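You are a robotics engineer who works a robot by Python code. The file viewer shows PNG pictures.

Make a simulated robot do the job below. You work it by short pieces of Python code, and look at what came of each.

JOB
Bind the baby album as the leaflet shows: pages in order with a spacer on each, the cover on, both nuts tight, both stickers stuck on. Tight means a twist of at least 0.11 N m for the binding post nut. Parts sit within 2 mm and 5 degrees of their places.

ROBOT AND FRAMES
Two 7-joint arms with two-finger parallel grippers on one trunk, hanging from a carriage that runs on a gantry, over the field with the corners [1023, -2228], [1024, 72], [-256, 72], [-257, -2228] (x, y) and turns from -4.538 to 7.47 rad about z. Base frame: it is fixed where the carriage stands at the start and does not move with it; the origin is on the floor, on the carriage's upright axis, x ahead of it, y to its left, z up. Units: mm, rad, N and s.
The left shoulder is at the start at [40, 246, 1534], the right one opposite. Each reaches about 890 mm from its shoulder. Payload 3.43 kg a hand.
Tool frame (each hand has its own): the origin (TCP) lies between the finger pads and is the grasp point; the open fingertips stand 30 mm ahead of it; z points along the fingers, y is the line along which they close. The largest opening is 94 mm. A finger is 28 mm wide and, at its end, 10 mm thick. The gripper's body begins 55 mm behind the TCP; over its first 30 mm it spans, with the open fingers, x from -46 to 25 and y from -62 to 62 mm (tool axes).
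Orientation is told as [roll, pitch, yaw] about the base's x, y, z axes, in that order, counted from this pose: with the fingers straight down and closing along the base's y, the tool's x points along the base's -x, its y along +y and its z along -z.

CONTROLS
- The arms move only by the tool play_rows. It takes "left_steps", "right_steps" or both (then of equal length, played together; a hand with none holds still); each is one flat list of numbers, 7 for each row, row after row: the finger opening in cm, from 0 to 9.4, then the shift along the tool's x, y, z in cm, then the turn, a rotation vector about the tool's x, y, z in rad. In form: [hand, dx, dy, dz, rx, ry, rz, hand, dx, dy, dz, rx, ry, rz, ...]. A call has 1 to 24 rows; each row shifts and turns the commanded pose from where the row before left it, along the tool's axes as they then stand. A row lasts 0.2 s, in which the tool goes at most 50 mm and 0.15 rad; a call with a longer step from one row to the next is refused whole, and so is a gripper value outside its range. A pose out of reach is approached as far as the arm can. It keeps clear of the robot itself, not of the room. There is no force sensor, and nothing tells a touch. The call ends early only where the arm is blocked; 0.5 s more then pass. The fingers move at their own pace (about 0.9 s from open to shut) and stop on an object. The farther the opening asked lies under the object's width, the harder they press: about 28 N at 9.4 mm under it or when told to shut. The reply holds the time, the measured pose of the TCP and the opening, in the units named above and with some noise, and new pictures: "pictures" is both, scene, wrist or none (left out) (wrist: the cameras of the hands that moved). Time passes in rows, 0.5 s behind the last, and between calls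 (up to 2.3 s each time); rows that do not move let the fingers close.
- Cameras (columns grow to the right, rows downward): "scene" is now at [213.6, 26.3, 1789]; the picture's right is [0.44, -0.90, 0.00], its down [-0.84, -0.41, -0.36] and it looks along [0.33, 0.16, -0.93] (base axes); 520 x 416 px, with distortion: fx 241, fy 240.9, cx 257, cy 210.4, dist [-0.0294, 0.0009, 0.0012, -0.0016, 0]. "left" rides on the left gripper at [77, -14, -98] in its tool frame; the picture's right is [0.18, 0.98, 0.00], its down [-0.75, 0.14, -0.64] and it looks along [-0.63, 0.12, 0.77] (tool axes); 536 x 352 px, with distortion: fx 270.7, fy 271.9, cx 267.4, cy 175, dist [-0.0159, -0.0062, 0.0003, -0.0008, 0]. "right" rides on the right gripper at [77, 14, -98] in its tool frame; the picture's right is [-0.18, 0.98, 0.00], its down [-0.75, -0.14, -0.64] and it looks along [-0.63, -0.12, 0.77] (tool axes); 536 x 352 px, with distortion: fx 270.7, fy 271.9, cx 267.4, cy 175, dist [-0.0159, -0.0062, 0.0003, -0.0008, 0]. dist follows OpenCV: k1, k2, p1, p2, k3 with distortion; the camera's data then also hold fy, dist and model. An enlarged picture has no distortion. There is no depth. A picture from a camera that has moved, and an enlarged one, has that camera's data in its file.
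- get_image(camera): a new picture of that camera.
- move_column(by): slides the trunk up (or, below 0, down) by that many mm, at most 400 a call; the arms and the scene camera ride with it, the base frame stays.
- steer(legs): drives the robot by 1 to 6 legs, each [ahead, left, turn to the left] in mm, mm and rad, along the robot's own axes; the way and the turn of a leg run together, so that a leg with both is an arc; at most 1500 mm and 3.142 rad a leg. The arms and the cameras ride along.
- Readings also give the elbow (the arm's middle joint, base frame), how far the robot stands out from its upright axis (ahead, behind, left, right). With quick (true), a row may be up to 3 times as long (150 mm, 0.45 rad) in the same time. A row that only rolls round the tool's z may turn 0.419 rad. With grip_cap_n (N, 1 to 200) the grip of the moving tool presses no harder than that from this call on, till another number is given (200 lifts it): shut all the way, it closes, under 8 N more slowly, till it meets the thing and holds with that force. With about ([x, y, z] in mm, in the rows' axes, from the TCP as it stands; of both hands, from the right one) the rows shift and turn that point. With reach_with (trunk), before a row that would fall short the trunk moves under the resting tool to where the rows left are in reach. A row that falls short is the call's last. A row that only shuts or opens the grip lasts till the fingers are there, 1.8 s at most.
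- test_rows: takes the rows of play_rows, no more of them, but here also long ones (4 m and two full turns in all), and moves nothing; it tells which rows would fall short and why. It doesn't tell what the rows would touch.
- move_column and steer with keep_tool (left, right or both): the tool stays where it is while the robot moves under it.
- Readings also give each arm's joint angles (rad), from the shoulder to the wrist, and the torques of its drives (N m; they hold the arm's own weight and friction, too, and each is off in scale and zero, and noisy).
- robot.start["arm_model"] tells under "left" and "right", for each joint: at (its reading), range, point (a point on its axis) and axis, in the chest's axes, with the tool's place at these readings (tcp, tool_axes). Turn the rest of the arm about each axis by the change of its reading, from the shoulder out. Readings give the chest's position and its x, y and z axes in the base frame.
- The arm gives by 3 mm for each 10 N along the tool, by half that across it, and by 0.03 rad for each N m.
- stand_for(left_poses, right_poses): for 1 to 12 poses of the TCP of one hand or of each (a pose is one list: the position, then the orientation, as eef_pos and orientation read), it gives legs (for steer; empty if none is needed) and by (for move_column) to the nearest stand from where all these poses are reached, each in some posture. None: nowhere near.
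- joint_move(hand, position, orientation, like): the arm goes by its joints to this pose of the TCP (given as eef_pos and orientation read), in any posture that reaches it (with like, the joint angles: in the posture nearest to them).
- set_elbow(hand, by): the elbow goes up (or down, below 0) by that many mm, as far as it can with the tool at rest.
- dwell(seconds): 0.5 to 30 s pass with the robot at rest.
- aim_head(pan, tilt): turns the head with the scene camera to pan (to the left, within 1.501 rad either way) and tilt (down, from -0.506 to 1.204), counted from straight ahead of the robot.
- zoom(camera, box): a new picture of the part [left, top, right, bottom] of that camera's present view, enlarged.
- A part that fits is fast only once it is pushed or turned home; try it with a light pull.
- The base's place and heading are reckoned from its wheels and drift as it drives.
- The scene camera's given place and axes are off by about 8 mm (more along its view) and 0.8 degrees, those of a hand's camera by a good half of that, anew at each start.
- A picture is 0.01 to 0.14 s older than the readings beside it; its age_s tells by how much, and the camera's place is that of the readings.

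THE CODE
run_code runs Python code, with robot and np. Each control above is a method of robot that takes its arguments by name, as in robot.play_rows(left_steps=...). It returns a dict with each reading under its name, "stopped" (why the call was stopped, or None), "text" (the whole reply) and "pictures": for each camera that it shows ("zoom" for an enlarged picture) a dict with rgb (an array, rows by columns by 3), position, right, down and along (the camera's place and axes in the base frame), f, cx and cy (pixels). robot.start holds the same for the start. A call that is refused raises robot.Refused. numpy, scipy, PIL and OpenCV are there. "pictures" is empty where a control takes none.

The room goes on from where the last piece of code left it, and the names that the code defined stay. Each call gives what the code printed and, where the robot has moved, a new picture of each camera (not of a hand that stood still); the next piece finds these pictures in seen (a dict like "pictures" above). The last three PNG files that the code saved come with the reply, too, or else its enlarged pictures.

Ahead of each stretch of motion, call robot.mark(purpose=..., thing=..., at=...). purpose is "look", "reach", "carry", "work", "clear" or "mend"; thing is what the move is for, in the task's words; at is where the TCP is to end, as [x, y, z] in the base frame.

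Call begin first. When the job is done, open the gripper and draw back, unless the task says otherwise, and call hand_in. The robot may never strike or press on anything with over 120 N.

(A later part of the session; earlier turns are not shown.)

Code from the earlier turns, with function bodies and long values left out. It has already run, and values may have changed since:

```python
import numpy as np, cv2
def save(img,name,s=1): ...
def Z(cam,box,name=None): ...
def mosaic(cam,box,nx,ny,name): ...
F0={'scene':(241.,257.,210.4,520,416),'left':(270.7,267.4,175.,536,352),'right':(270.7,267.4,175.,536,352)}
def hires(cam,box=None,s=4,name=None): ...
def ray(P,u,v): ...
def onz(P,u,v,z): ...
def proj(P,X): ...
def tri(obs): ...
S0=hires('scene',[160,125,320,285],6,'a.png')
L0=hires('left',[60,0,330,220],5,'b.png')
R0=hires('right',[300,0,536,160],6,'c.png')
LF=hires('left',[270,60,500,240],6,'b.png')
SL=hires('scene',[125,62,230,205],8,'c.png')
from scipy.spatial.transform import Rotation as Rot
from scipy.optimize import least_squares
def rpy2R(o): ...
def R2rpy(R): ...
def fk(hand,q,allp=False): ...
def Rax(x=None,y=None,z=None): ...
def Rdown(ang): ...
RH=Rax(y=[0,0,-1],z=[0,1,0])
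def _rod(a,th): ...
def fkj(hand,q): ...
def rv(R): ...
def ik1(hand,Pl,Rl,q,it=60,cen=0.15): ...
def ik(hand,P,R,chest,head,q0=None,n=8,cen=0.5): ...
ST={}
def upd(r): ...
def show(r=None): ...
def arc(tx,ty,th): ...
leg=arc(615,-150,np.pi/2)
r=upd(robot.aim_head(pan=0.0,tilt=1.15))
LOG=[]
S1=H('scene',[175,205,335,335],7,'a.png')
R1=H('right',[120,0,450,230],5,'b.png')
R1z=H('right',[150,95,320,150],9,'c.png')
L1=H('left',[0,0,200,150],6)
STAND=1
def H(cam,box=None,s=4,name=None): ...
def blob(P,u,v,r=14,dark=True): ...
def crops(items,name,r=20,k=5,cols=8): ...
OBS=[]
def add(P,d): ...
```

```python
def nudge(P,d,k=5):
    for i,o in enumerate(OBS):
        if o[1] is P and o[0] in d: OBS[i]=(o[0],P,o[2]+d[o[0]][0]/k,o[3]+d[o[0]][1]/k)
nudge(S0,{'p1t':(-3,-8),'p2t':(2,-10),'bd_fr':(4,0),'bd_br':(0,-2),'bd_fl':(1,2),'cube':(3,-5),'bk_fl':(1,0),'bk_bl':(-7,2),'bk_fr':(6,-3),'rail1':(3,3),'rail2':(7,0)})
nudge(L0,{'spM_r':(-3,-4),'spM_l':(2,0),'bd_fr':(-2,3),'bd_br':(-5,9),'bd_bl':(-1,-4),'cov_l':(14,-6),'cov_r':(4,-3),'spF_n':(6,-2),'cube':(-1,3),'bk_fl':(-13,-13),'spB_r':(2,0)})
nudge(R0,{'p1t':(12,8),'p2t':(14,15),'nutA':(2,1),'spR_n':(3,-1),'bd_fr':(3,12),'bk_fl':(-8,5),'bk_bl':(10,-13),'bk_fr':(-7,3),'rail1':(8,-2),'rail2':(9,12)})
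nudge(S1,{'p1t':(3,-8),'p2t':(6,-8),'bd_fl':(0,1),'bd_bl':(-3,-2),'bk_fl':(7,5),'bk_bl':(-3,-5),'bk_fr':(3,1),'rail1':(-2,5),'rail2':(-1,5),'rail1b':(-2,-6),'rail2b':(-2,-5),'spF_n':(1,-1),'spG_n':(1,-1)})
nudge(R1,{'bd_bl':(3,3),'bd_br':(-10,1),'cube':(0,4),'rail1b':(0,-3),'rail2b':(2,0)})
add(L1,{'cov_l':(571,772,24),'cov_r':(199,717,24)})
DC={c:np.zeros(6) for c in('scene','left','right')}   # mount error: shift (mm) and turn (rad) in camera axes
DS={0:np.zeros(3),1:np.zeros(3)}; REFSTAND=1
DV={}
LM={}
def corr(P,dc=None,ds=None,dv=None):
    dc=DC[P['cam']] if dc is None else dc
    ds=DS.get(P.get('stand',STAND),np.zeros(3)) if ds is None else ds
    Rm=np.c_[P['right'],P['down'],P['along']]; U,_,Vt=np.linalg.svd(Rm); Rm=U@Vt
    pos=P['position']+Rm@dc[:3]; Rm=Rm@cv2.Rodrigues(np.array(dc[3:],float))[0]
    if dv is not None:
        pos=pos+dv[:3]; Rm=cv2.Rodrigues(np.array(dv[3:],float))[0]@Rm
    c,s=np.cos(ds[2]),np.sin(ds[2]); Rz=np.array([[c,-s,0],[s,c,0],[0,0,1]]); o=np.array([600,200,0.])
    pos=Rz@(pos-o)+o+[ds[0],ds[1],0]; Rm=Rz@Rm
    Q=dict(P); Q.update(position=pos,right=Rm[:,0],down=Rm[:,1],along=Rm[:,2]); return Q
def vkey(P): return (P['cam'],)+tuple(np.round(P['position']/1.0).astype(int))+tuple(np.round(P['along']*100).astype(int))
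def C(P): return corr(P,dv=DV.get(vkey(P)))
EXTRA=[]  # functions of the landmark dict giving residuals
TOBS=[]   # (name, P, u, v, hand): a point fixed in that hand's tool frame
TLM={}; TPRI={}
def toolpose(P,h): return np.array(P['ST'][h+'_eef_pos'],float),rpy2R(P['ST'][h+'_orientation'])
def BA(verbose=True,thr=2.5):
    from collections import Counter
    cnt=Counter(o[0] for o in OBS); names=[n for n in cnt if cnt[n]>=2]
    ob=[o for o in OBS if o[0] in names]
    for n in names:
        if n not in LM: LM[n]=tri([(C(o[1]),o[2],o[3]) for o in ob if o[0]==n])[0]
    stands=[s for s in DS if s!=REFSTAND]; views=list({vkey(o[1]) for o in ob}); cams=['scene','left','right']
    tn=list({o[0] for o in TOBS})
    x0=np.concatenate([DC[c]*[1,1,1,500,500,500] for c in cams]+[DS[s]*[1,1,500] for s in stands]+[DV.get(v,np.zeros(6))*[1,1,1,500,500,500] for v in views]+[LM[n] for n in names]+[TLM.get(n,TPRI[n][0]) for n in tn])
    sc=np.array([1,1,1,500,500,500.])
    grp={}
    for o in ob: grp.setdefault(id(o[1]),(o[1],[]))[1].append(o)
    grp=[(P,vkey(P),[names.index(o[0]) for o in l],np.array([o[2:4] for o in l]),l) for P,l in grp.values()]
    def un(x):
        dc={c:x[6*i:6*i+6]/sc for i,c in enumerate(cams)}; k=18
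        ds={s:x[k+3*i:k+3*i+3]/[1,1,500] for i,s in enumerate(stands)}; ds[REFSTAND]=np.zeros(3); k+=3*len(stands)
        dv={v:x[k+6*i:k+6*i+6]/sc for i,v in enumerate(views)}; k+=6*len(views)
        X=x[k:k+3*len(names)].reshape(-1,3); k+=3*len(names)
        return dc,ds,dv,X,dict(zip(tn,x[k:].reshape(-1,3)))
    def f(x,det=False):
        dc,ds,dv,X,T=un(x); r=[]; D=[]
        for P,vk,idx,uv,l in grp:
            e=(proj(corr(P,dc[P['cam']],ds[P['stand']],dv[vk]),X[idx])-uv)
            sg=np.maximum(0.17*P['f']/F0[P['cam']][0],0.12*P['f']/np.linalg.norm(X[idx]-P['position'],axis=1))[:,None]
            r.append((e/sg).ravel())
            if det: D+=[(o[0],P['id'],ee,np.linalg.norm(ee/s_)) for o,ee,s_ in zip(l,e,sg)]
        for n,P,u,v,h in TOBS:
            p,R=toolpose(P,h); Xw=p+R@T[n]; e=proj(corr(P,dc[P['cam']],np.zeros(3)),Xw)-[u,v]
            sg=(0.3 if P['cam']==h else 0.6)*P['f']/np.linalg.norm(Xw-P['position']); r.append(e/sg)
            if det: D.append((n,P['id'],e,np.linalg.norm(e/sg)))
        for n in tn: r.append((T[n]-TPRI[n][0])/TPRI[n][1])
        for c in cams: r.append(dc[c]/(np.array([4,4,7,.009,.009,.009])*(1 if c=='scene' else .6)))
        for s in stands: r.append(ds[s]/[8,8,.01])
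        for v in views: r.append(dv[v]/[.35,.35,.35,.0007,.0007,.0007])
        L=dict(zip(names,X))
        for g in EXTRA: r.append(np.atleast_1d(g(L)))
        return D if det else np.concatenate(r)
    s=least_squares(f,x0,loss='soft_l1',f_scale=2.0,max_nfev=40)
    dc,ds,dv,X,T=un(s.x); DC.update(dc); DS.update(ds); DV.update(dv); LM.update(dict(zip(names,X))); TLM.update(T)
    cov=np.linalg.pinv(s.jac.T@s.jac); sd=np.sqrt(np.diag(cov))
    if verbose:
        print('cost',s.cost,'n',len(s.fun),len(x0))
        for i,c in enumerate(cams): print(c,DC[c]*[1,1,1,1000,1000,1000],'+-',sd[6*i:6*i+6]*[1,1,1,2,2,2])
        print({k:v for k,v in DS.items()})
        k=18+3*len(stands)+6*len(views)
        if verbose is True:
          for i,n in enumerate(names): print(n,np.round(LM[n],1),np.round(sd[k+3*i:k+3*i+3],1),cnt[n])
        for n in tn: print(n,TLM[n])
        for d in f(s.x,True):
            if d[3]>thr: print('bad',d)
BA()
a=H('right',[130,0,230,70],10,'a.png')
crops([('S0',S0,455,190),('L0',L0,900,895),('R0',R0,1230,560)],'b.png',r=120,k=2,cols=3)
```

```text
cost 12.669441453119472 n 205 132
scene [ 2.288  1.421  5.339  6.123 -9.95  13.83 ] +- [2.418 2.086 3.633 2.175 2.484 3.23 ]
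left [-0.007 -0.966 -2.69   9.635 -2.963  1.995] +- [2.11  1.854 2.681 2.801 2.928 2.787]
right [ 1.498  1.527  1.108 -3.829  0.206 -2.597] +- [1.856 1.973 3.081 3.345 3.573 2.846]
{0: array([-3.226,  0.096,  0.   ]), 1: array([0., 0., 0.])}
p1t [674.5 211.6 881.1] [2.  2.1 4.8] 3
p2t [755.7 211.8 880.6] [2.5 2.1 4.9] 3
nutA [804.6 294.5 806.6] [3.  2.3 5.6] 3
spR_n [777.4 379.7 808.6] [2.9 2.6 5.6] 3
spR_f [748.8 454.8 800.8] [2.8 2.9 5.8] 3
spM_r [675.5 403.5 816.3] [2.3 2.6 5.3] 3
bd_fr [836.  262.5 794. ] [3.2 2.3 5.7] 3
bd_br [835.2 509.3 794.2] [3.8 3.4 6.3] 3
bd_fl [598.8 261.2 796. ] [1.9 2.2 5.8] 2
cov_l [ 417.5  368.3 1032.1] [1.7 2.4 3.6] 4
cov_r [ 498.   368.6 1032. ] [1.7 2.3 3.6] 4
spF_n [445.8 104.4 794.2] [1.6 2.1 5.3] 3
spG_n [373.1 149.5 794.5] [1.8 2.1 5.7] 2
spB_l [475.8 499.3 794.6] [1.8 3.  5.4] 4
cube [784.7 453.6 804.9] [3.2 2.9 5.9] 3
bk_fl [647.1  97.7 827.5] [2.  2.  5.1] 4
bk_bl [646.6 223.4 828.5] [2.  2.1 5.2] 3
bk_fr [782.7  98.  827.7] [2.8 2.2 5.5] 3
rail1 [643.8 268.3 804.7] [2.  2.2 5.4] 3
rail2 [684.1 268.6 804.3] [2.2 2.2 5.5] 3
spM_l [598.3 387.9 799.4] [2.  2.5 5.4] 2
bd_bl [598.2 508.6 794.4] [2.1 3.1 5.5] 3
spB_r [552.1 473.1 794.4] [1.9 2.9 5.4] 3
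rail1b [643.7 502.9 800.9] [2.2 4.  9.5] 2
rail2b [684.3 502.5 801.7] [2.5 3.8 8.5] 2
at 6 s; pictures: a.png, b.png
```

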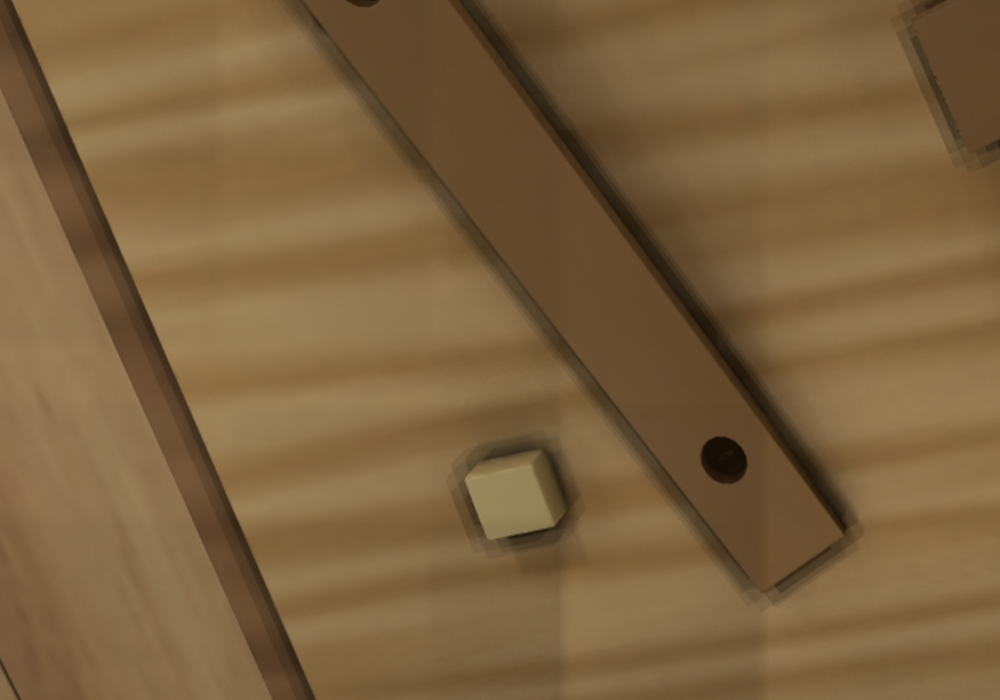

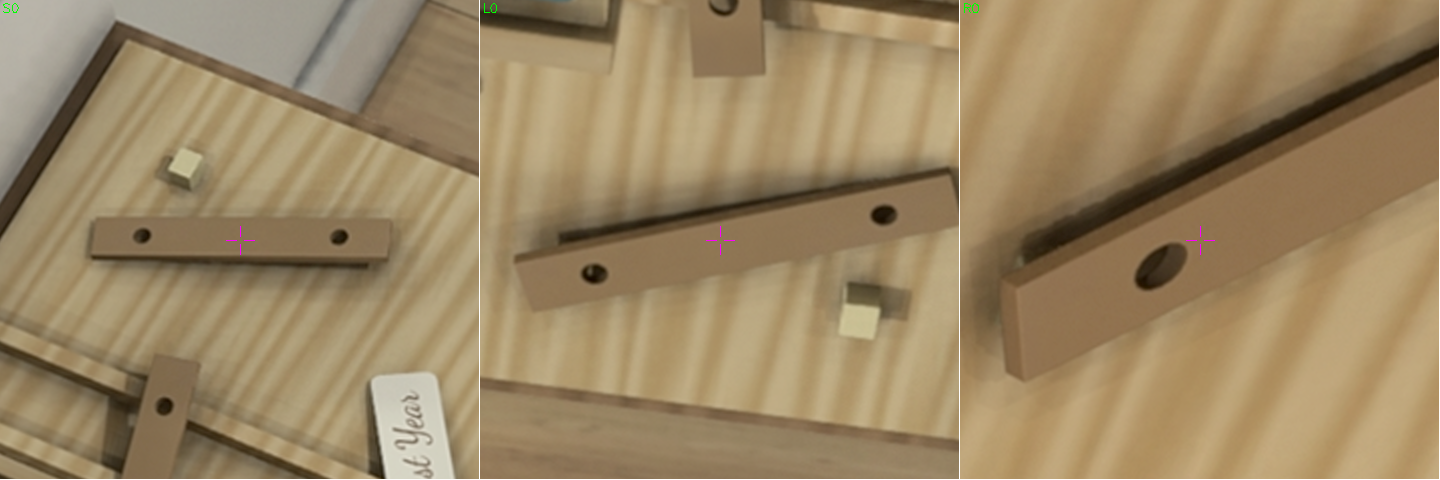

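```python
def T3(*obs):
    X,e=tri([(C(P),u,v) for P,u,v in obs]); return X,e
for k,o in {
'cover fl':[(S0,362,577),(L0,332,221),(S1,98,379),(L1,598,279)],
'orange fl':[(S0,389,592),(L0,349,208),(S1,128,413),(L1,628,183)],
'purple fl':[(S0,428,628),(L0,310,146),(S1,130,470),(L1,697,46)],
'green fl':[(S0,445,657),(L0,310,95),(S1,133,504)],
'red tab l':[(S0,517,675),(L0,228,109),(S1,172,590)],
'pink fl':[(S0,525,704),(L0,233,50),(S1,167,617)],
'yellow fl':[(S0,541,733),(L0,234,5),(S1,166,649)],
'blue fl':[(S0,556,742),(L0,251,2),(S1,186,671)],
'red fr':[(S0,582,497),(S1,423,563)],
'blue fr':[(S0,637,576),(S1,428,667)],
'yellow fr':[(S0,618,560),(S1,414,639)],
'orange fr':[(S0,490,405),(S1,407,403)],
'cover fr':[(S0,473,379),(S1,394,374)],
'purple fr':[(S0,523,444),(S1,402,466)],
'green fr':[(S0,550,487),(S1,397,520)],
'rack top back l':[(S0,151,497),(L0,906,275),(S1,100,109)],
'rack top front l':[(S0,305,561),(L0,474,192),(S1,79,302),(L1,688,472)],
'rack foot back l':[(S0,246,626),(L0,957,85),(L1,1030,493)],
'rack top back r':[(L0,845,810),(S1,428,103)],
'table fr':[(S0,885,270),(R0,118,882),(S1,1036,866)],
'jig fl':[(S0,773,477),(L0,206,606),(R0,243,270),(S1,633,785)],
'ledge r':[(S0,378,5),(R1,160,564)],
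}.items():
    X,e=T3(*o); print(k,np.round(X,1),e)
for nm,u,v in(('table edge',500,873),('table back',500,56),('rack foot fr',457,608),('rack foot br',465,245)): print(nm,onz(C(S1),u,v,790))
print('spC',onz(C(L0),1015,213,794),onz(C(L0),936,400,794))
print('spF far',onz(C(S1),438,628,794))
SW=H('scene',[190,110,335,225],6,'a.png')
```

```text
cover fl [ 390.3  255.3 1030.1] [1.32, 0.75, 0.43, 0.65]
orange fl [396.6 246.4 998.7] [1.7, 0.68, 0.46, 0.96]
purple fl [392.7 225.  968.2] [0.19, 0.42, 0.54, 0.55]
green fl [387.7 214.3 939.1] [0.14, 0.32, 0.19]
red tab l [403.3 176.2 908.2] [1.06, 0.63, 0.87]
pink fl [394.5 166.9 879.3] [0.04, 0.13, 0.15]
yellow fl [388.1 154.1 847.4] [0.29, 0.45, 0.3]
blue fl [392.5 145.7 817.3] [0.34, 0.27, 0.51]
red fr [528.1 189.4 909.1] [0.78, 0.78]
blue fr [523.4 146.2 817.9] [0.15, 0.15]
yellow fr [518.5 158.4 848.6] [0.66, 0.66]
orange fr [527.3 250.1 995.4] [0.03, 0.03]
cover fr [ 524.6  256.5 1029. ] [0.51, 0.51]
purple fr [522.8 226.4 968.9] [0.64, 0.64]
green fr [517.1 206.6 932.6] [0.48, 0.48]
rack top back l [ 378.6  386.  1033.4] [0.92, 0.67, 0.44]
rack top front l [ 379.6  289.  1033.5] [3.81, 1.69, 1.1, 1.72]
rack foot back l [378.1 387.1 789.8] [0.98, 0.19, 0.88]
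rack top back r [ 536.7  386.8 1032.4] [0.25, 0.25]
table fr [843.1  57.3 795.3] [22.51, 11.64, 11.07]
jig fl [632.4  87.6 823.7] [1.41, 1.56, 1.3, 0.84]
ledge r [838.6 515.9 888.3] [1.14, 1.14]
table edge [561.787  45.027 790.   ]
table back [557.128 518.531 790.   ]
rack foot fr [536.24  179.041 790.   ]
rack foot br [536.828 391.71  790.   ]
spC [416.75  415.656 794.   ] [495.014 395.14  794.   ]
spF far [526.157 168.103 794.   ]
at 6 s; pictures: a.png
```

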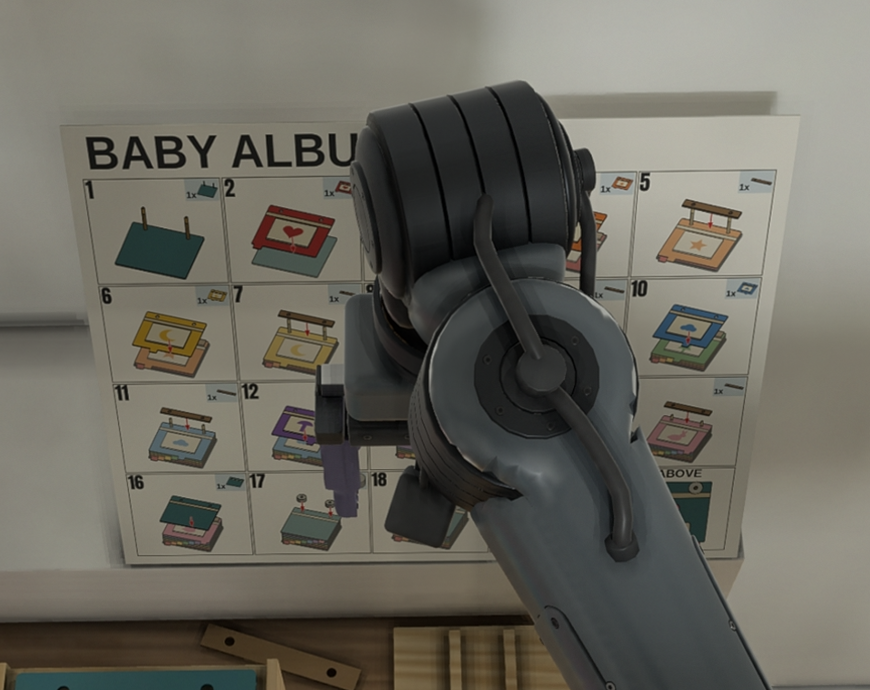

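```python
def Rpage(yaw=0,pitch=0,roll=0):
    return Rot.from_euler('z',yaw).as_matrix()@Rot.from_euler('x',-pitch).as_matrix()@Rot.from_euler('y',roll).as_matrix()@RH
tests=[('blue','left',[458,133,820],Rpage(0,0.23)),('blue out','left',[458,20,850],RH),('red pre','left',[460,110,908],RH),('red out','left',[460,70,912],RH),('cover','left',[458,243,1030],RH),('orange out','left',[460,130,1000],RH),('jig','left',[715,85,840],RH),('jig back','left',[715,40,840],RH),('jig up','left',[715,85,895],RH),
        ('sp jig','right',[715,211,862],Rdown(0)),('sp jig up','right',[715,211,950],Rdown(0)),('sp board','right',[763,417,832],Rdown(-1.2)),('spM','right',[637,396,835],Rdown(0.2)),('sp back','right',[560,470,820],Rdown(-0.3)),('sp front','right',[460,115,820],Rdown(0.67)),('sp frontB','right',[460,115,820],Rdown(0.67-np.pi))]
print([t[0] for t in tests])
for cz in (1260,1300,1340,1380):
    r=[]
    for nm,h,P,R in tests:
        o=ik(h,P,R,[612,-147,cz],np.pi/2,n=8); r.append(o[0][0] if o else -1)
    print(cz,np.round(r,2))
for nm,h,P,R in tests:
    o=ik(h,P,R,[612,-147,1320],np.pi/2,n=10); print(nm)
    for x in o[:3]: print('   ',round(x[0],2),x[1],x[2])
```

```text
['blue', 'blue out', 'red pre', 'red out', 'cover', 'orange out', 'jig', 'jig back', 'jig up', 'sp jig', 'sp jig up', 'sp board', 'spM', 'sp back', 'sp front', 'sp frontB']
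1260 [0.48 0.31 0.32 0.31 0.07 0.03 0.19 0.2  0.24 0.39 0.34 0.37 0.37 0.04 0.14 0.05]
1300 [ 0.53  0.32  0.46  0.39  0.18  0.15  0.14  0.13  0.21  0.39  0.39  0.39  0.37 -1.    0.24  0.24]
1340 [ 0.49  0.35  0.47  0.4   0.29  0.29  0.06  0.05  0.16  0.4   0.39  0.41  0.35 -1.    0.24  0.09]
1380 [ 0.55  0.38  0.49  0.42  0.42  0.42 -1.   -1.    0.09  0.42  0.39  0.44  0.27 -1.    0.23  0.21]
blue
    0.49 [-0.664  0.298 -0.655  1.822  0.732  0.232  1.715] [ 284.509 -290.546 1045.268]
blue out
    0.33 [-0.818  0.329 -0.783  1.73   0.992  0.683  1.849] [ 277.063 -330.943 1079.688]
red pre
    0.47 [-0.687  0.422 -0.819  1.98   0.941  0.407  1.691] [ 247.893 -292.391 1060.186]
red out
    0.39 [-0.758  0.447 -0.865  1.991  1.002  0.485  1.7  ] [ 240.842 -309.414 1076.712]
cover
    0.24 [-0.42   0.419 -0.747  2.278  0.839 -0.079  1.477] [ 247.228 -215.766 1020.191]
orange out
    0.22 [-0.668  0.52  -0.9    2.295  0.98   0.242  1.49 ] [ 218.659 -281.447 1067.626]
jig
    0.1 [-0.55  -0.302 -0.891  1.179  0.936  0.792  1.584] [ 489.629 -255.517 1040.028]
jig back
    0.09 [-0.649 -0.308 -0.873  1.176  0.913  0.899  1.572] [ 491.337 -281.84  1056.473]
jig up
    0.19 [-0.584 -0.215 -1.028  1.417  0.976  0.661  1.467] [ 464.128 -272.818 1039.623]
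sp jig
    0.39 [ 1.45   0.401 -2.08   1.901 -1.072 -0.278  1.458] [ 965.244  211.423 1266.053]
    0.15 [-0.066  0.11  -0.514  1.966  0.222 -1.861 -1.263] [ 880.045 -102.054  980.502]
    0.13 [-0.007  0.18  -0.631  1.955  0.486 -1.876 -1.398] [900.602 -84.169 983.189]
sp jig up
    0.39 [ 1.729  0.396 -2.118  2.085 -1.075 -0.1    1.623] [ 964.213  214.409 1354.922]
sp board
    0.4 [ 1.35   0.255 -1.975  1.018 -1.068  0.048  2.019] [ 916.009  217.274 1234.755]
    0.33 [ 0.453 -0.07  -0.065  1.176 -0.504 -1.642  0.222] [ 832.374   69.003 1029.972]
    0.32 [ 0.445 -0.086 -0.249  1.184  0.447 -1.643 -0.556] [ 821.58    65.438 1028.994]
spM
    0.37 [ 1.341 -0.024 -2.003  0.898 -1.094  0.073  0.79 ] [ 821.891  219.146 1230.153]
    0.2 [ 0.457 -0.2   -0.408  1.128  0.219 -1.625 -1.538] [ 778.863   64.166 1036.859]
sp back
sp front
    0.24 [ 0.115 -0.159 -1.126  1.509  0.268 -1.706 -1.375] [776.8   -55.952 993.611]
    0.24 [ 0.092 -0.163 -1.056  1.517  0.007 -1.704 -1.183] [776.363 -61.279 992.932]
    0.08 [ 1.138 -0.32  -1.948  1.338 -1.249 -0.346  1.01 ] [ 723.991  171.733 1178.373]
sp frontB
    0.24 [ 0.122 -0.16  -1.147  1.504  0.348 -1.707  1.708] [776.177 -53.997 994.079]
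    0.23 [ 0.153 -0.172 -1.217  1.474  0.627 -1.715  1.5  ] [771.196 -46.224 996.738]
    0.08 [ 1.146 -0.324 -1.958  1.341 -1.241 -0.336 -2.125] [ 723.018  172.403 1180.637]
at 6 s; pictures: none, as the robot has not moved
```

```python
robot.mark(purpose='reach',thing='red page (lower the trunk to working height)',at=[198,217,1024])
r=upd(robot.move_column(by=-243)); show()
S2=H('scene',[140,165,350,345],6,'a.png')
R2=H('right',[0,0,536,250],3,'b.png')
L2=H('left',[0,0,260,220],4,'c.png')
```

```text
t 8.9 stopped None
left [ 198.3  215.3 1023.1] [0.    0.    1.571] 94.2 q [-0.517  1.974  0.29   2.155 -1.162  0.15   2.346] elbow [  59.6  -10.8 1396.9]
right [635.8 424.5 942.7] [ 0.    -0.001  1.57 ] 94.2 q [ 0.618 -0.209 -0.41   1.272  0.22  -1.923  0.246] elbow [ 777.3  107.1 1039.7]
base [610.5, -148.8, 1.57] chest [614.1, -147.0, 1290.6]
at 9 s; pictures: scene, right, left, a.png, b.png, c.png
```

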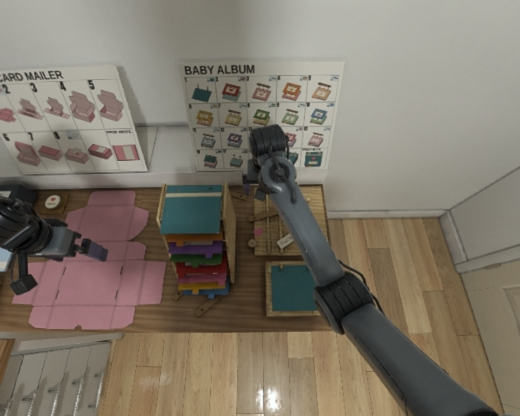

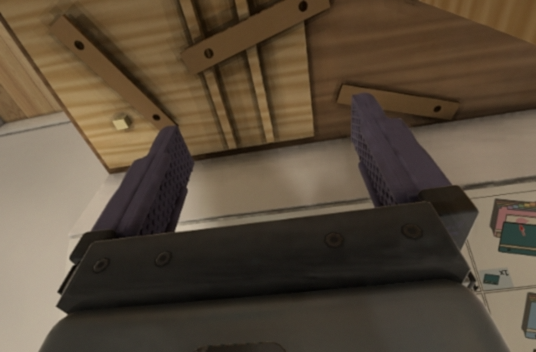

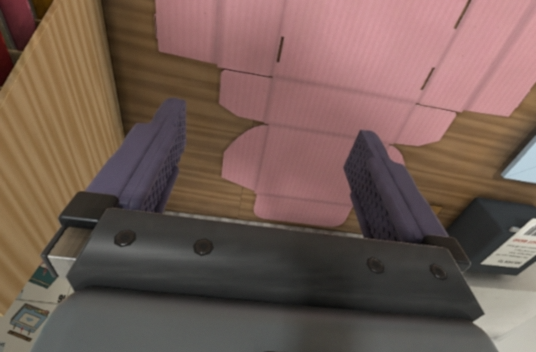

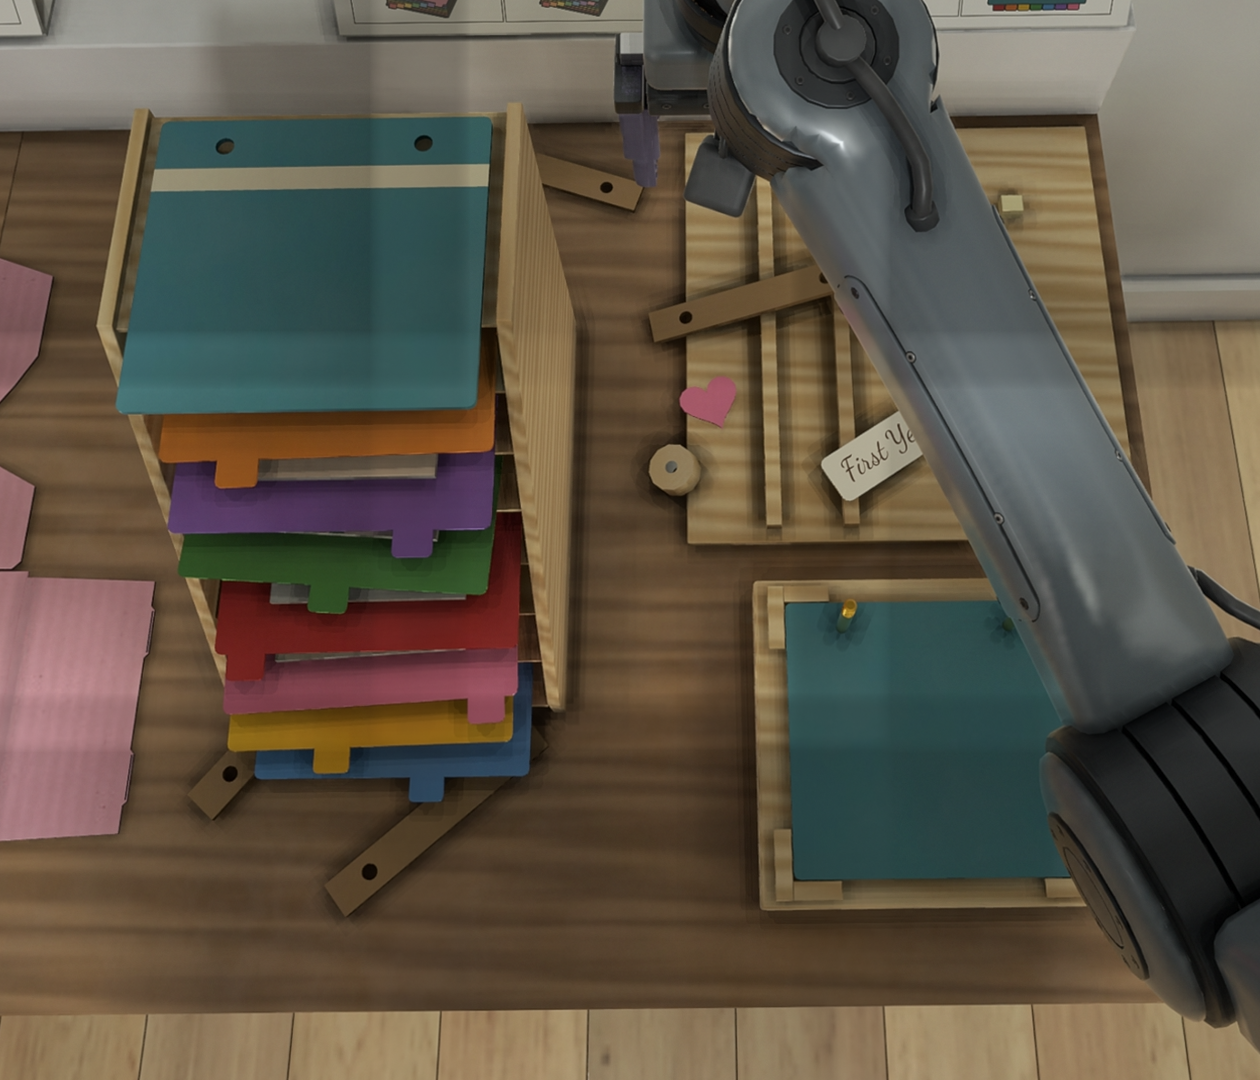

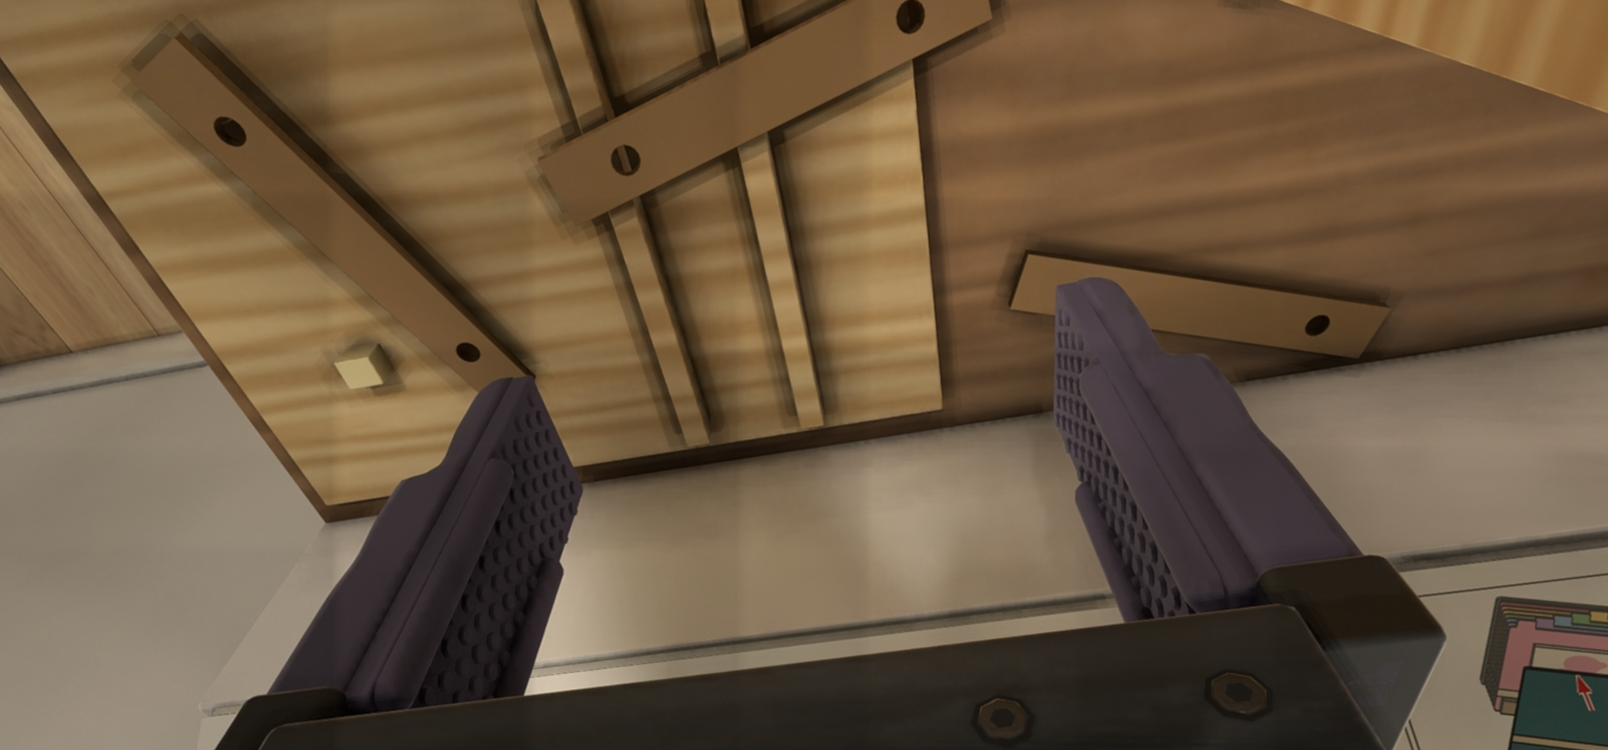

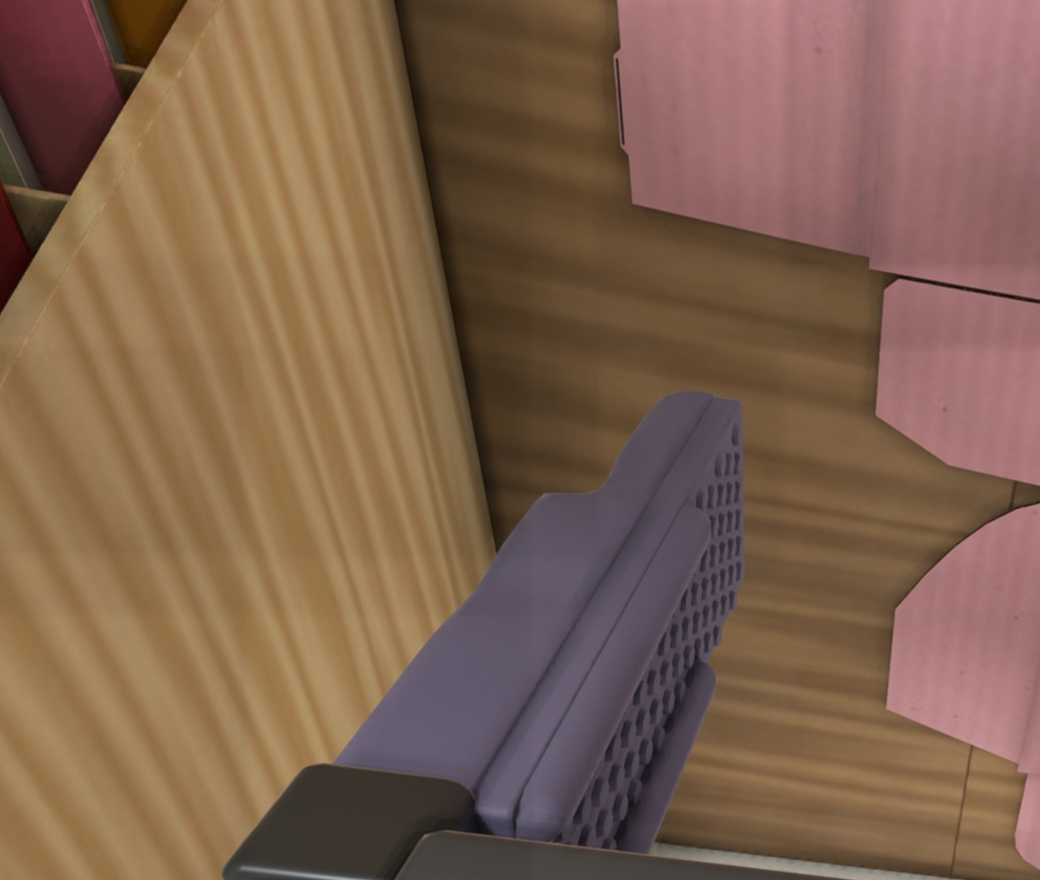

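```python
a=H('right',[35,0,175,140],8); save((255*(a['rgb']/255.)**0.6).astype(np.uint8),'a.png')
FA=H('scene',[298,142,330,172],24); save((255*(FA['rgb']/255.)**0.7).astype(np.uint8),'b.png')
def pre(P,names):
    Q=C(P); return {n:np.round(proj(Q,LM[n]),0) for n in names}
add(S2,{'p1t':(849,605),'spM_l':(685,317,12),'bd_fl':(687,544),'bd_bl':(685,133),'bd_br':(1086,127),'cov_l':(225,146,15),'cov_r':(423,143,15),'spF_n':(369,871,14),'spG_n':(230,773,14),'spB_r':(606,187,11),'bk_fl':(793,880),'bk_bl':(785,602),'rail1':(774,526),'rail2':(851,524),'cube':(1012,203),'nutB':(671,466,10)})
add(S1,{'nutB':(552,387,8)})
add(R2,{'spR_n':(230,131,22),'spR_f':(468,352,18),'spM_r':(625,160,20),'spM_l':(910,16,19),'spB_l':(1317,324,18),'cube':(359,371),'bd_bl':(941,409),'bd_br':(326,505),'rail1b':(812,426),'rail2b':(697,444)})
crops([(f"{o[0]} {o[1]['id']}",)+o[1:] for o in OBS if o[1] is S2 or o[1] is R2],'c.png')
```

```text
at 9 s; pictures: a.png, b.png, c.png
```

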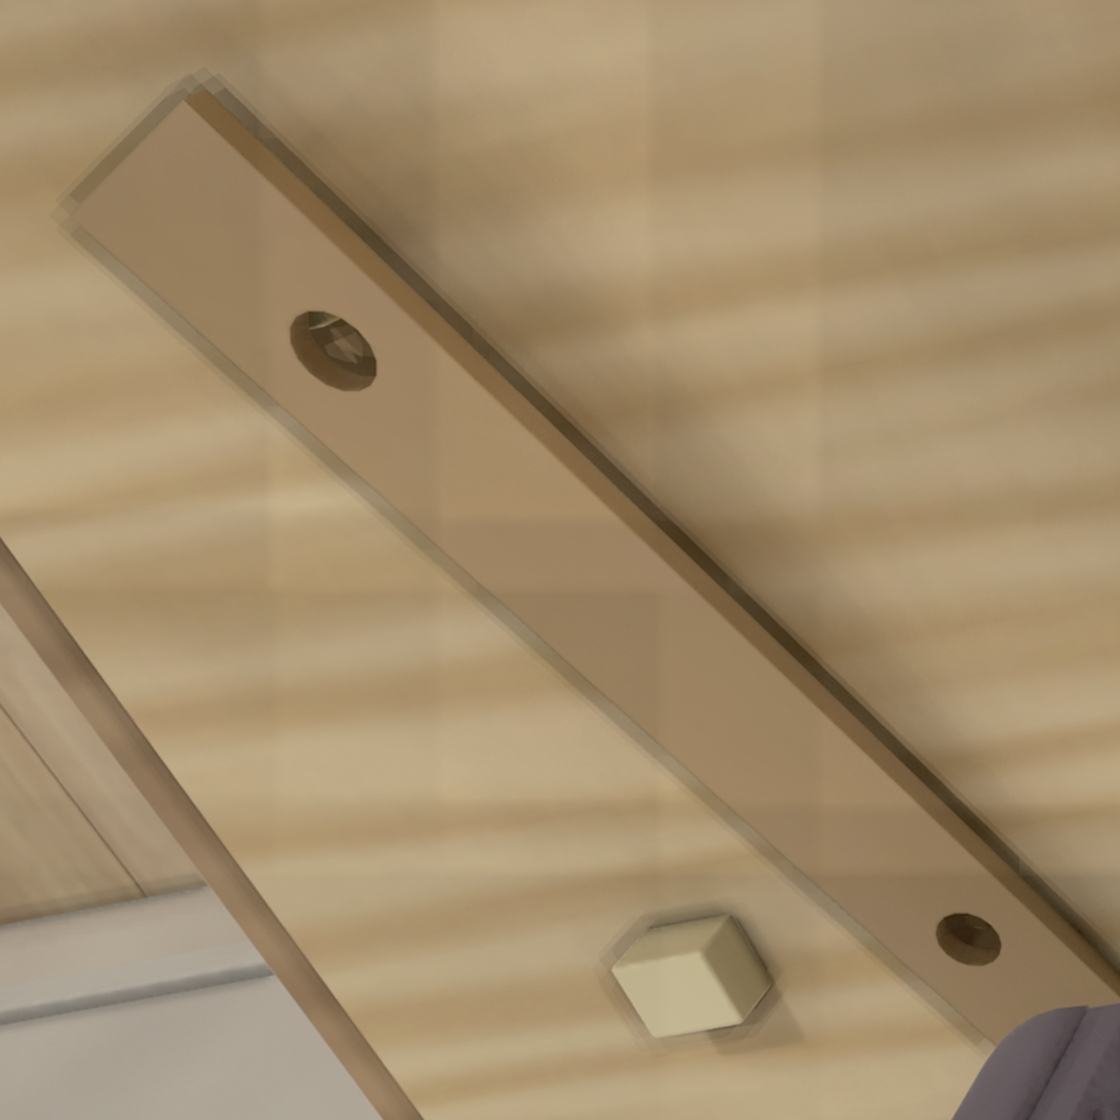

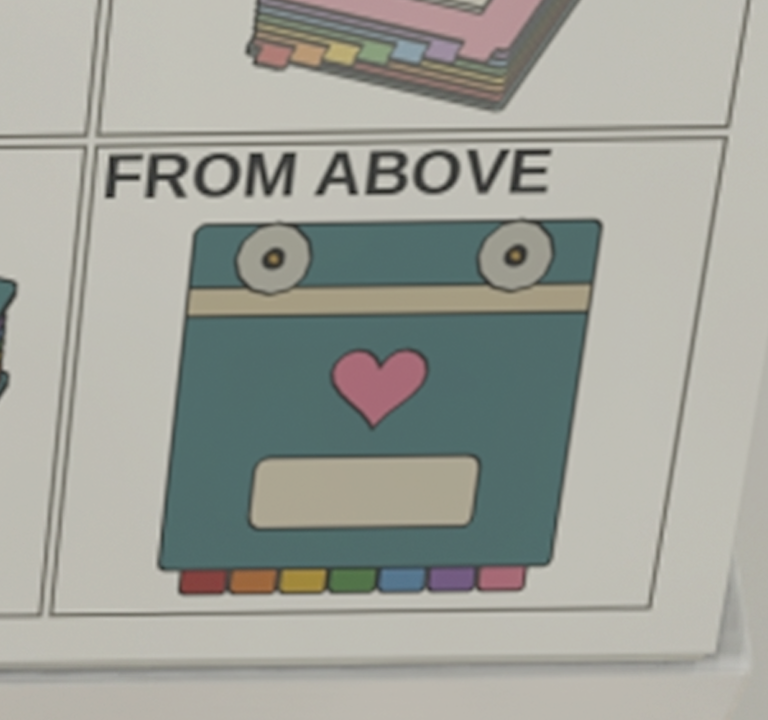

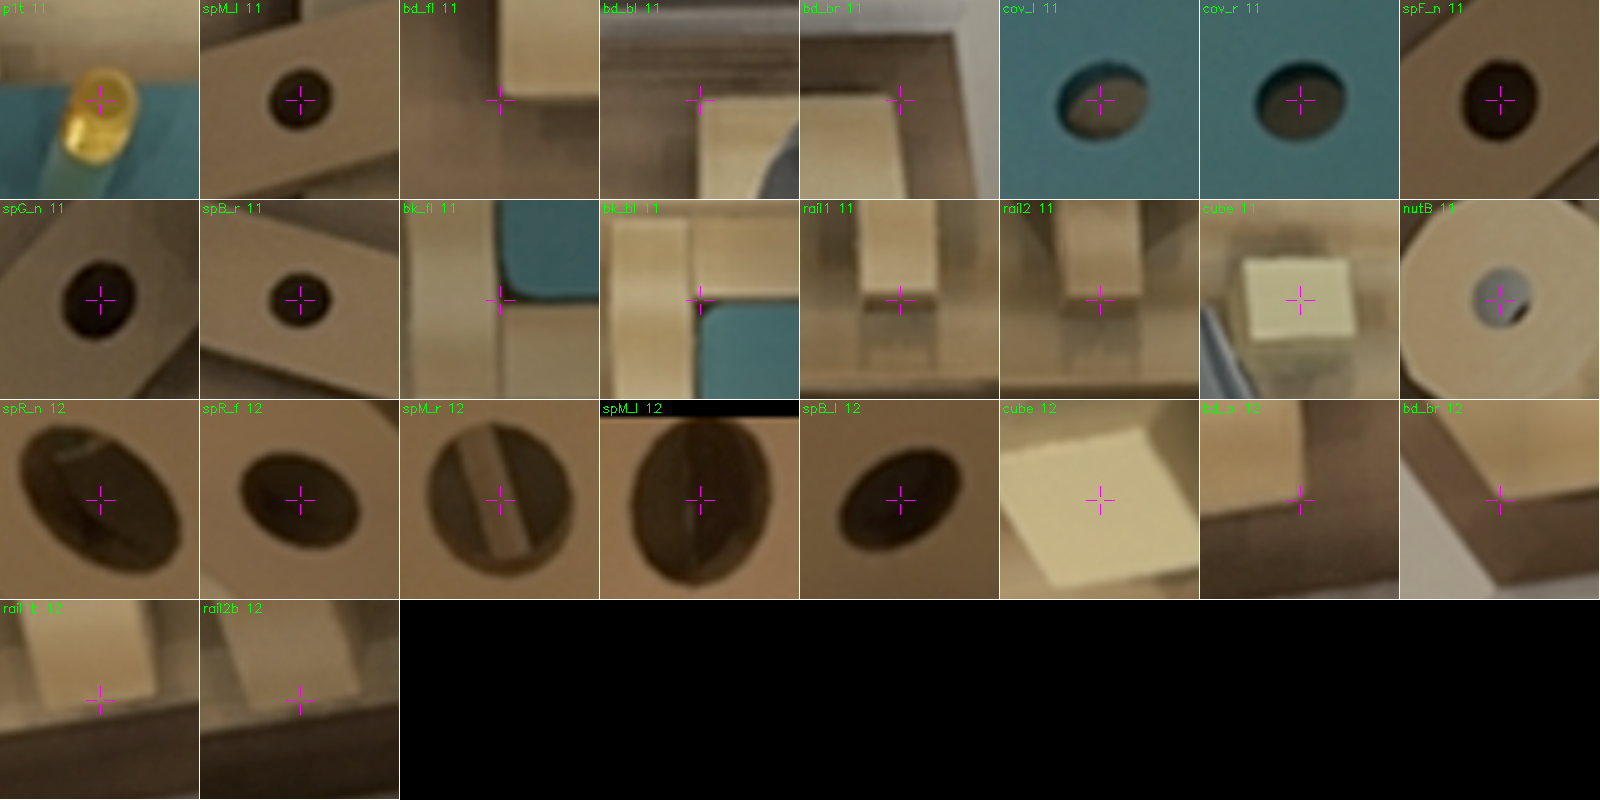

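```python
nudge(S2,{'p1t':(7,-7),'bd_fl':(2,-3),'bd_bl':(-1,-3),'bd_br':(-8,-5),'cov_l':(3,2),'cov_r':(1,1),'bk_fl':(2,5),'bk_bl':(-6,-2),'rail1':(0,-7),'rail2':(2,-5),'cube':(0,-1),'nutB':(2,-3),'spG_n':(-1,0)})
nudge(R2,{'cube':(0,7),'bd_bl':(3,0),'bd_br':(3,1),'rail1b':(2,1),'rail2b':(5,0),'spM_l':(1,1)})
BA()
def bodypts():
    g=[[x,y,30] for x in(-14,14) for y in(-57,57)]+[[x,y,-55] for x in(-46,25) for y in(-62,62)]+[[100,0,-98],[77,35,-80],[77,-35,-80]]
    return np.array(g,float)
def simj(hand,q0,q1,n=10):
    ch=np.array(ST['chest position']); Rc=np.array(ST['chest axes']).T
    for t in np.linspace(0,1,n+1):
        q=np.array(q0)*(1-t)+np.array(q1)*t; P,R,ps,_=fkj(hand,q); P=Rc@P+ch; R=Rc@R; B=bodypts()@R.T+P
        print(round(t,2),P.round(),'z',R[:,2].round(2),'box',B.min(0).round(),B.max(0).round(),'elb',(Rc@ps[3]+ch).round(),'wr',(Rc@ps[5]+ch).round())
ch=ST['chest position']
oL=ik('left',[462,105,908],RH,ch,np.pi/2,n=10); print(oL[0])
simj('left',ST['left_joint angles'],oL[0][1])
oR=ik('right',[640,385,930],Rdown(0.2),ch,np.pi/2,n=10)
for o in oR: print(o)
simj('right',ST['right_joint angles'],oR[0][1])
```

```text
cost 16.750401703605704 n 271 147
scene [ 1.378  1.428  7.554  6.68  -9.125 13.919] +- [1.896 1.823 2.648 1.725 1.971 3.149]
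left [-1.056 -0.571 -2.766  9.045 -3.251  1.646] +- [1.693 1.759 2.566 2.205 2.679 2.696]
right [ 2.411  0.765 -0.295 -6.43  -0.444 -3.406] +- [1.606 1.668 2.541 1.97  2.564 2.64 ]
{0: array([-2.837,  1.065,  0.   ]), 1: array([0., 0., 0.])}
p1t [674.  212.4 883.4] [1.5 1.8 2.9] 4
p2t [754.6 212.5 883.3] [1.7 1.9 3. ] 3
nutA [803.5 294.8 809.6] [1.7 1.9 2.9] 3
spR_n [776.4 379.5 811.5] [1.8 1.9 2.8] 4
spR_f [748.2 454.5 803.2] [1.8 1.9 2.8] 4
spM_r [674.9 403.4 819.2] [1.7 1.8 2.8] 4
bd_fr [834.8 263.  797.1] [1.7 2.  2.9] 3
bd_br [834.4 508.7 796.8] [2.  2.1 2.9] 5
bd_fl [598.6 261.7 798.8] [1.5 1.8 3.5] 3
cov_l [ 417.9  368.3 1033.8] [1.6 1.9 2.5] 5
cov_r [ 498.1  368.6 1033.8] [1.6 1.8 2.5] 5
spF_n [446.1 105.6 797.4] [1.5 1.8 2.8] 4
spG_n [373.8 150.6 797.8] [1.6 1.9 3.2] 3
spB_l [476.2 498.7 796.8] [1.8 1.9 2.7] 5
cube [784.2 453.3 807. ] [1.8 2.  2.8] 5
bk_fl [646.6  98.8 830.4] [1.5 1.7 2.8] 5
bk_bl [646.3 224.2 830.5] [1.5 1.8 3. ] 4
bk_fr [781.5  99.1 831.1] [1.8 1.8 3.2] 3
rail1 [643.5 268.9 807. ] [1.5 1.8 3. ] 4
rail2 [683.7 269.2 806.8] [1.6 1.8 3. ] 4
spM_l [598.  387.9 802.3] [1.6 1.8 2.8] 4
bd_bl [598.3 508.1 797.1] [1.8 1.9 2.8] 5
spB_r [552.2 472.6 796.9] [1.7 1.8 2.8] 4
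rail1b [643.2 501.8 805.1] [1.8 1.9 2.9] 3
rail2b [683.7 501.6 805.4] [1.8 2.  2.9] 3
nutB [590.7 298.5 814.5] [ 1.6  3.7 12.2] 2
(0.42686715398881514, array([-0.704,  0.47 , -0.863,  2.086,  0.975,  0.376,  1.635]), array([ 235.664, -293.986, 1038.955]))
0.0 [ 200.  216. 1025.] z [ 0.  0. -1.] box [138. 116. 995.] [ 262.  263. 1123.] elb [  60.  -10. 1399.] wr [ 200.  216. 1215.]
0.1 [237. 204. 974.] z [ 0.26  0.03 -0.96] box [161. 101. 929.] [ 300.  249. 1066.] elb [  41.  -34. 1352.] wr [ 187.  198. 1157.]
0.2 [278. 194. 937.] z [ 0.49  0.11 -0.87] box [193.  84. 881.] [ 343.  236. 1018.] elb [  31.  -60. 1305.] wr [ 185.  173. 1101.]
0.3 [319. 186. 913.] z [ 0.66  0.22 -0.72] box [229.  67. 850.] [ 383.  222. 1000.] elb [  30.  -90. 1259.] wr [ 194.  145. 1049.]
0.4 [356. 180. 899.] z [ 0.76  0.35 -0.55] box [264.  52. 834.] [415. 207. 987.] elb [  37. -121. 1214.] wr [ 212.  113. 1003.]
0.5 [386. 175. 893.] z [ 0.78  0.51 -0.37] box [296.  39. 828.] [440. 205. 978.] elb [  52. -153. 1172.] wr [239.  78. 964.]
0.6 [410. 169. 892.] z [ 0.72  0.66 -0.22] box [324.  29. 829.] [456. 200. 971.] elb [  76. -185. 1134.] wr [273.  43. 933.]
0.7 [428. 160. 894.] z [ 0.6   0.8  -0.09] box [349.  22. 833.] [466. 193. 967.] elb [ 107. -216. 1101.] wr [315.   9. 912.]
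0.8 [441. 147. 898.] z [ 0.42  0.91 -0.01] box [371.  16. 835.] [490. 182. 964.] elb [ 145. -245. 1074.] wr [361. -25. 900.]
0.9 [452. 129. 902.] z [0.22 0.98 0.02] box [393.  12. 838.] [528. 163. 965.] elb [ 188. -271. 1053.] wr [410. -57. 899.]
1.0 [462. 105. 908.] z [0. 1. 0.] box [416.   7. 846.] [562. 135. 970.] elb [ 235. -293. 1039.] wr [462. -85. 908.]
(0.3744755234067949, array([ 1.688,  0.065, -2.101,  1.303, -1.092,  0.247,  1.067]), array([ 855.447,  232.343, 1314.782]))
(0.034226889894407586, array([ 0.512, -0.144, -0.506,  1.437,  0.334, -1.973, -1.57 ]), array([ 796.783,   79.931, 1013.502]))
0.0 [635. 425. 943.] z [ 0.  0. -1.] box [573. 325. 912.] [ 698.  471. 1040.] elb [ 778.  107. 1039.] wr [ 635.  425. 1133.]
0.1 [593. 479. 997.] z [ 0.05  0.35 -0.93] box [521. 352. 958.] [ 656.  511. 1071.] elb [ 783.  131. 1061.] wr [ 583.  412. 1175.]
0.2 [ 536.  509. 1052.] z [-0.01  0.63 -0.78] box [ 462.  376. 1007.] [ 604.  555. 1136.] elb [ 788.  153. 1084.] wr [ 539.  390. 1200.]
0.3 [ 473.  513. 1092.] z [-0.16  0.77 -0.61] box [ 406.  392. 1043.] [ 558.  568. 1180.] elb [ 793.  173. 1109.] wr [ 504.  366. 1208.]
0.4 [ 416.  495. 1107.] z [-0.34  0.79 -0.5 ] box [ 359.  398. 1055.] [ 519.  554. 1198.] elb [ 800.  189. 1136.] wr [ 482.  344. 1202.]
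0.5 [ 378.  465. 1094.] z [-0.5   0.72 -0.48] box [ 327.  379. 1037.] [ 502.  527. 1187.] elb [ 807.  204. 1163.] wr [ 473.  329. 1186.]
0.6 [ 368.  434. 1057.] z [-0.59  0.58 -0.56] box [329. 342. 997.] [ 505.  499. 1151.] elb [ 815.  215. 1192.] wr [ 480.  324. 1164.]
0.7 [ 394.  410. 1007.] z [-0.57  0.43 -0.7 ] box [363. 319. 949.] [ 532.  475. 1101.] elb [ 824.  224. 1222.] wr [ 502.  328. 1141.]
0.8 [454. 396. 962.] z [-0.44  0.28 -0.85] box [416. 308. 908.] [ 584.  460. 1049.] elb [ 834.  230. 1252.] wr [ 537.  342. 1124.]
0.9 [540. 390. 933.] z [-0.23  0.14 -0.96] box [493. 309. 890.] [ 656.  452. 1010.] elb [ 844.  232. 1283.] wr [ 584.  362. 1116.]
1.0 [641. 385. 930.] z [-0.  0. -1.] box [583. 315. 900.] [ 739.  451. 1028.] elb [ 856.  232. 1315.] wr [ 641.  385. 1120.]
at 9 s; pictures: none, as the robot has not moved
```

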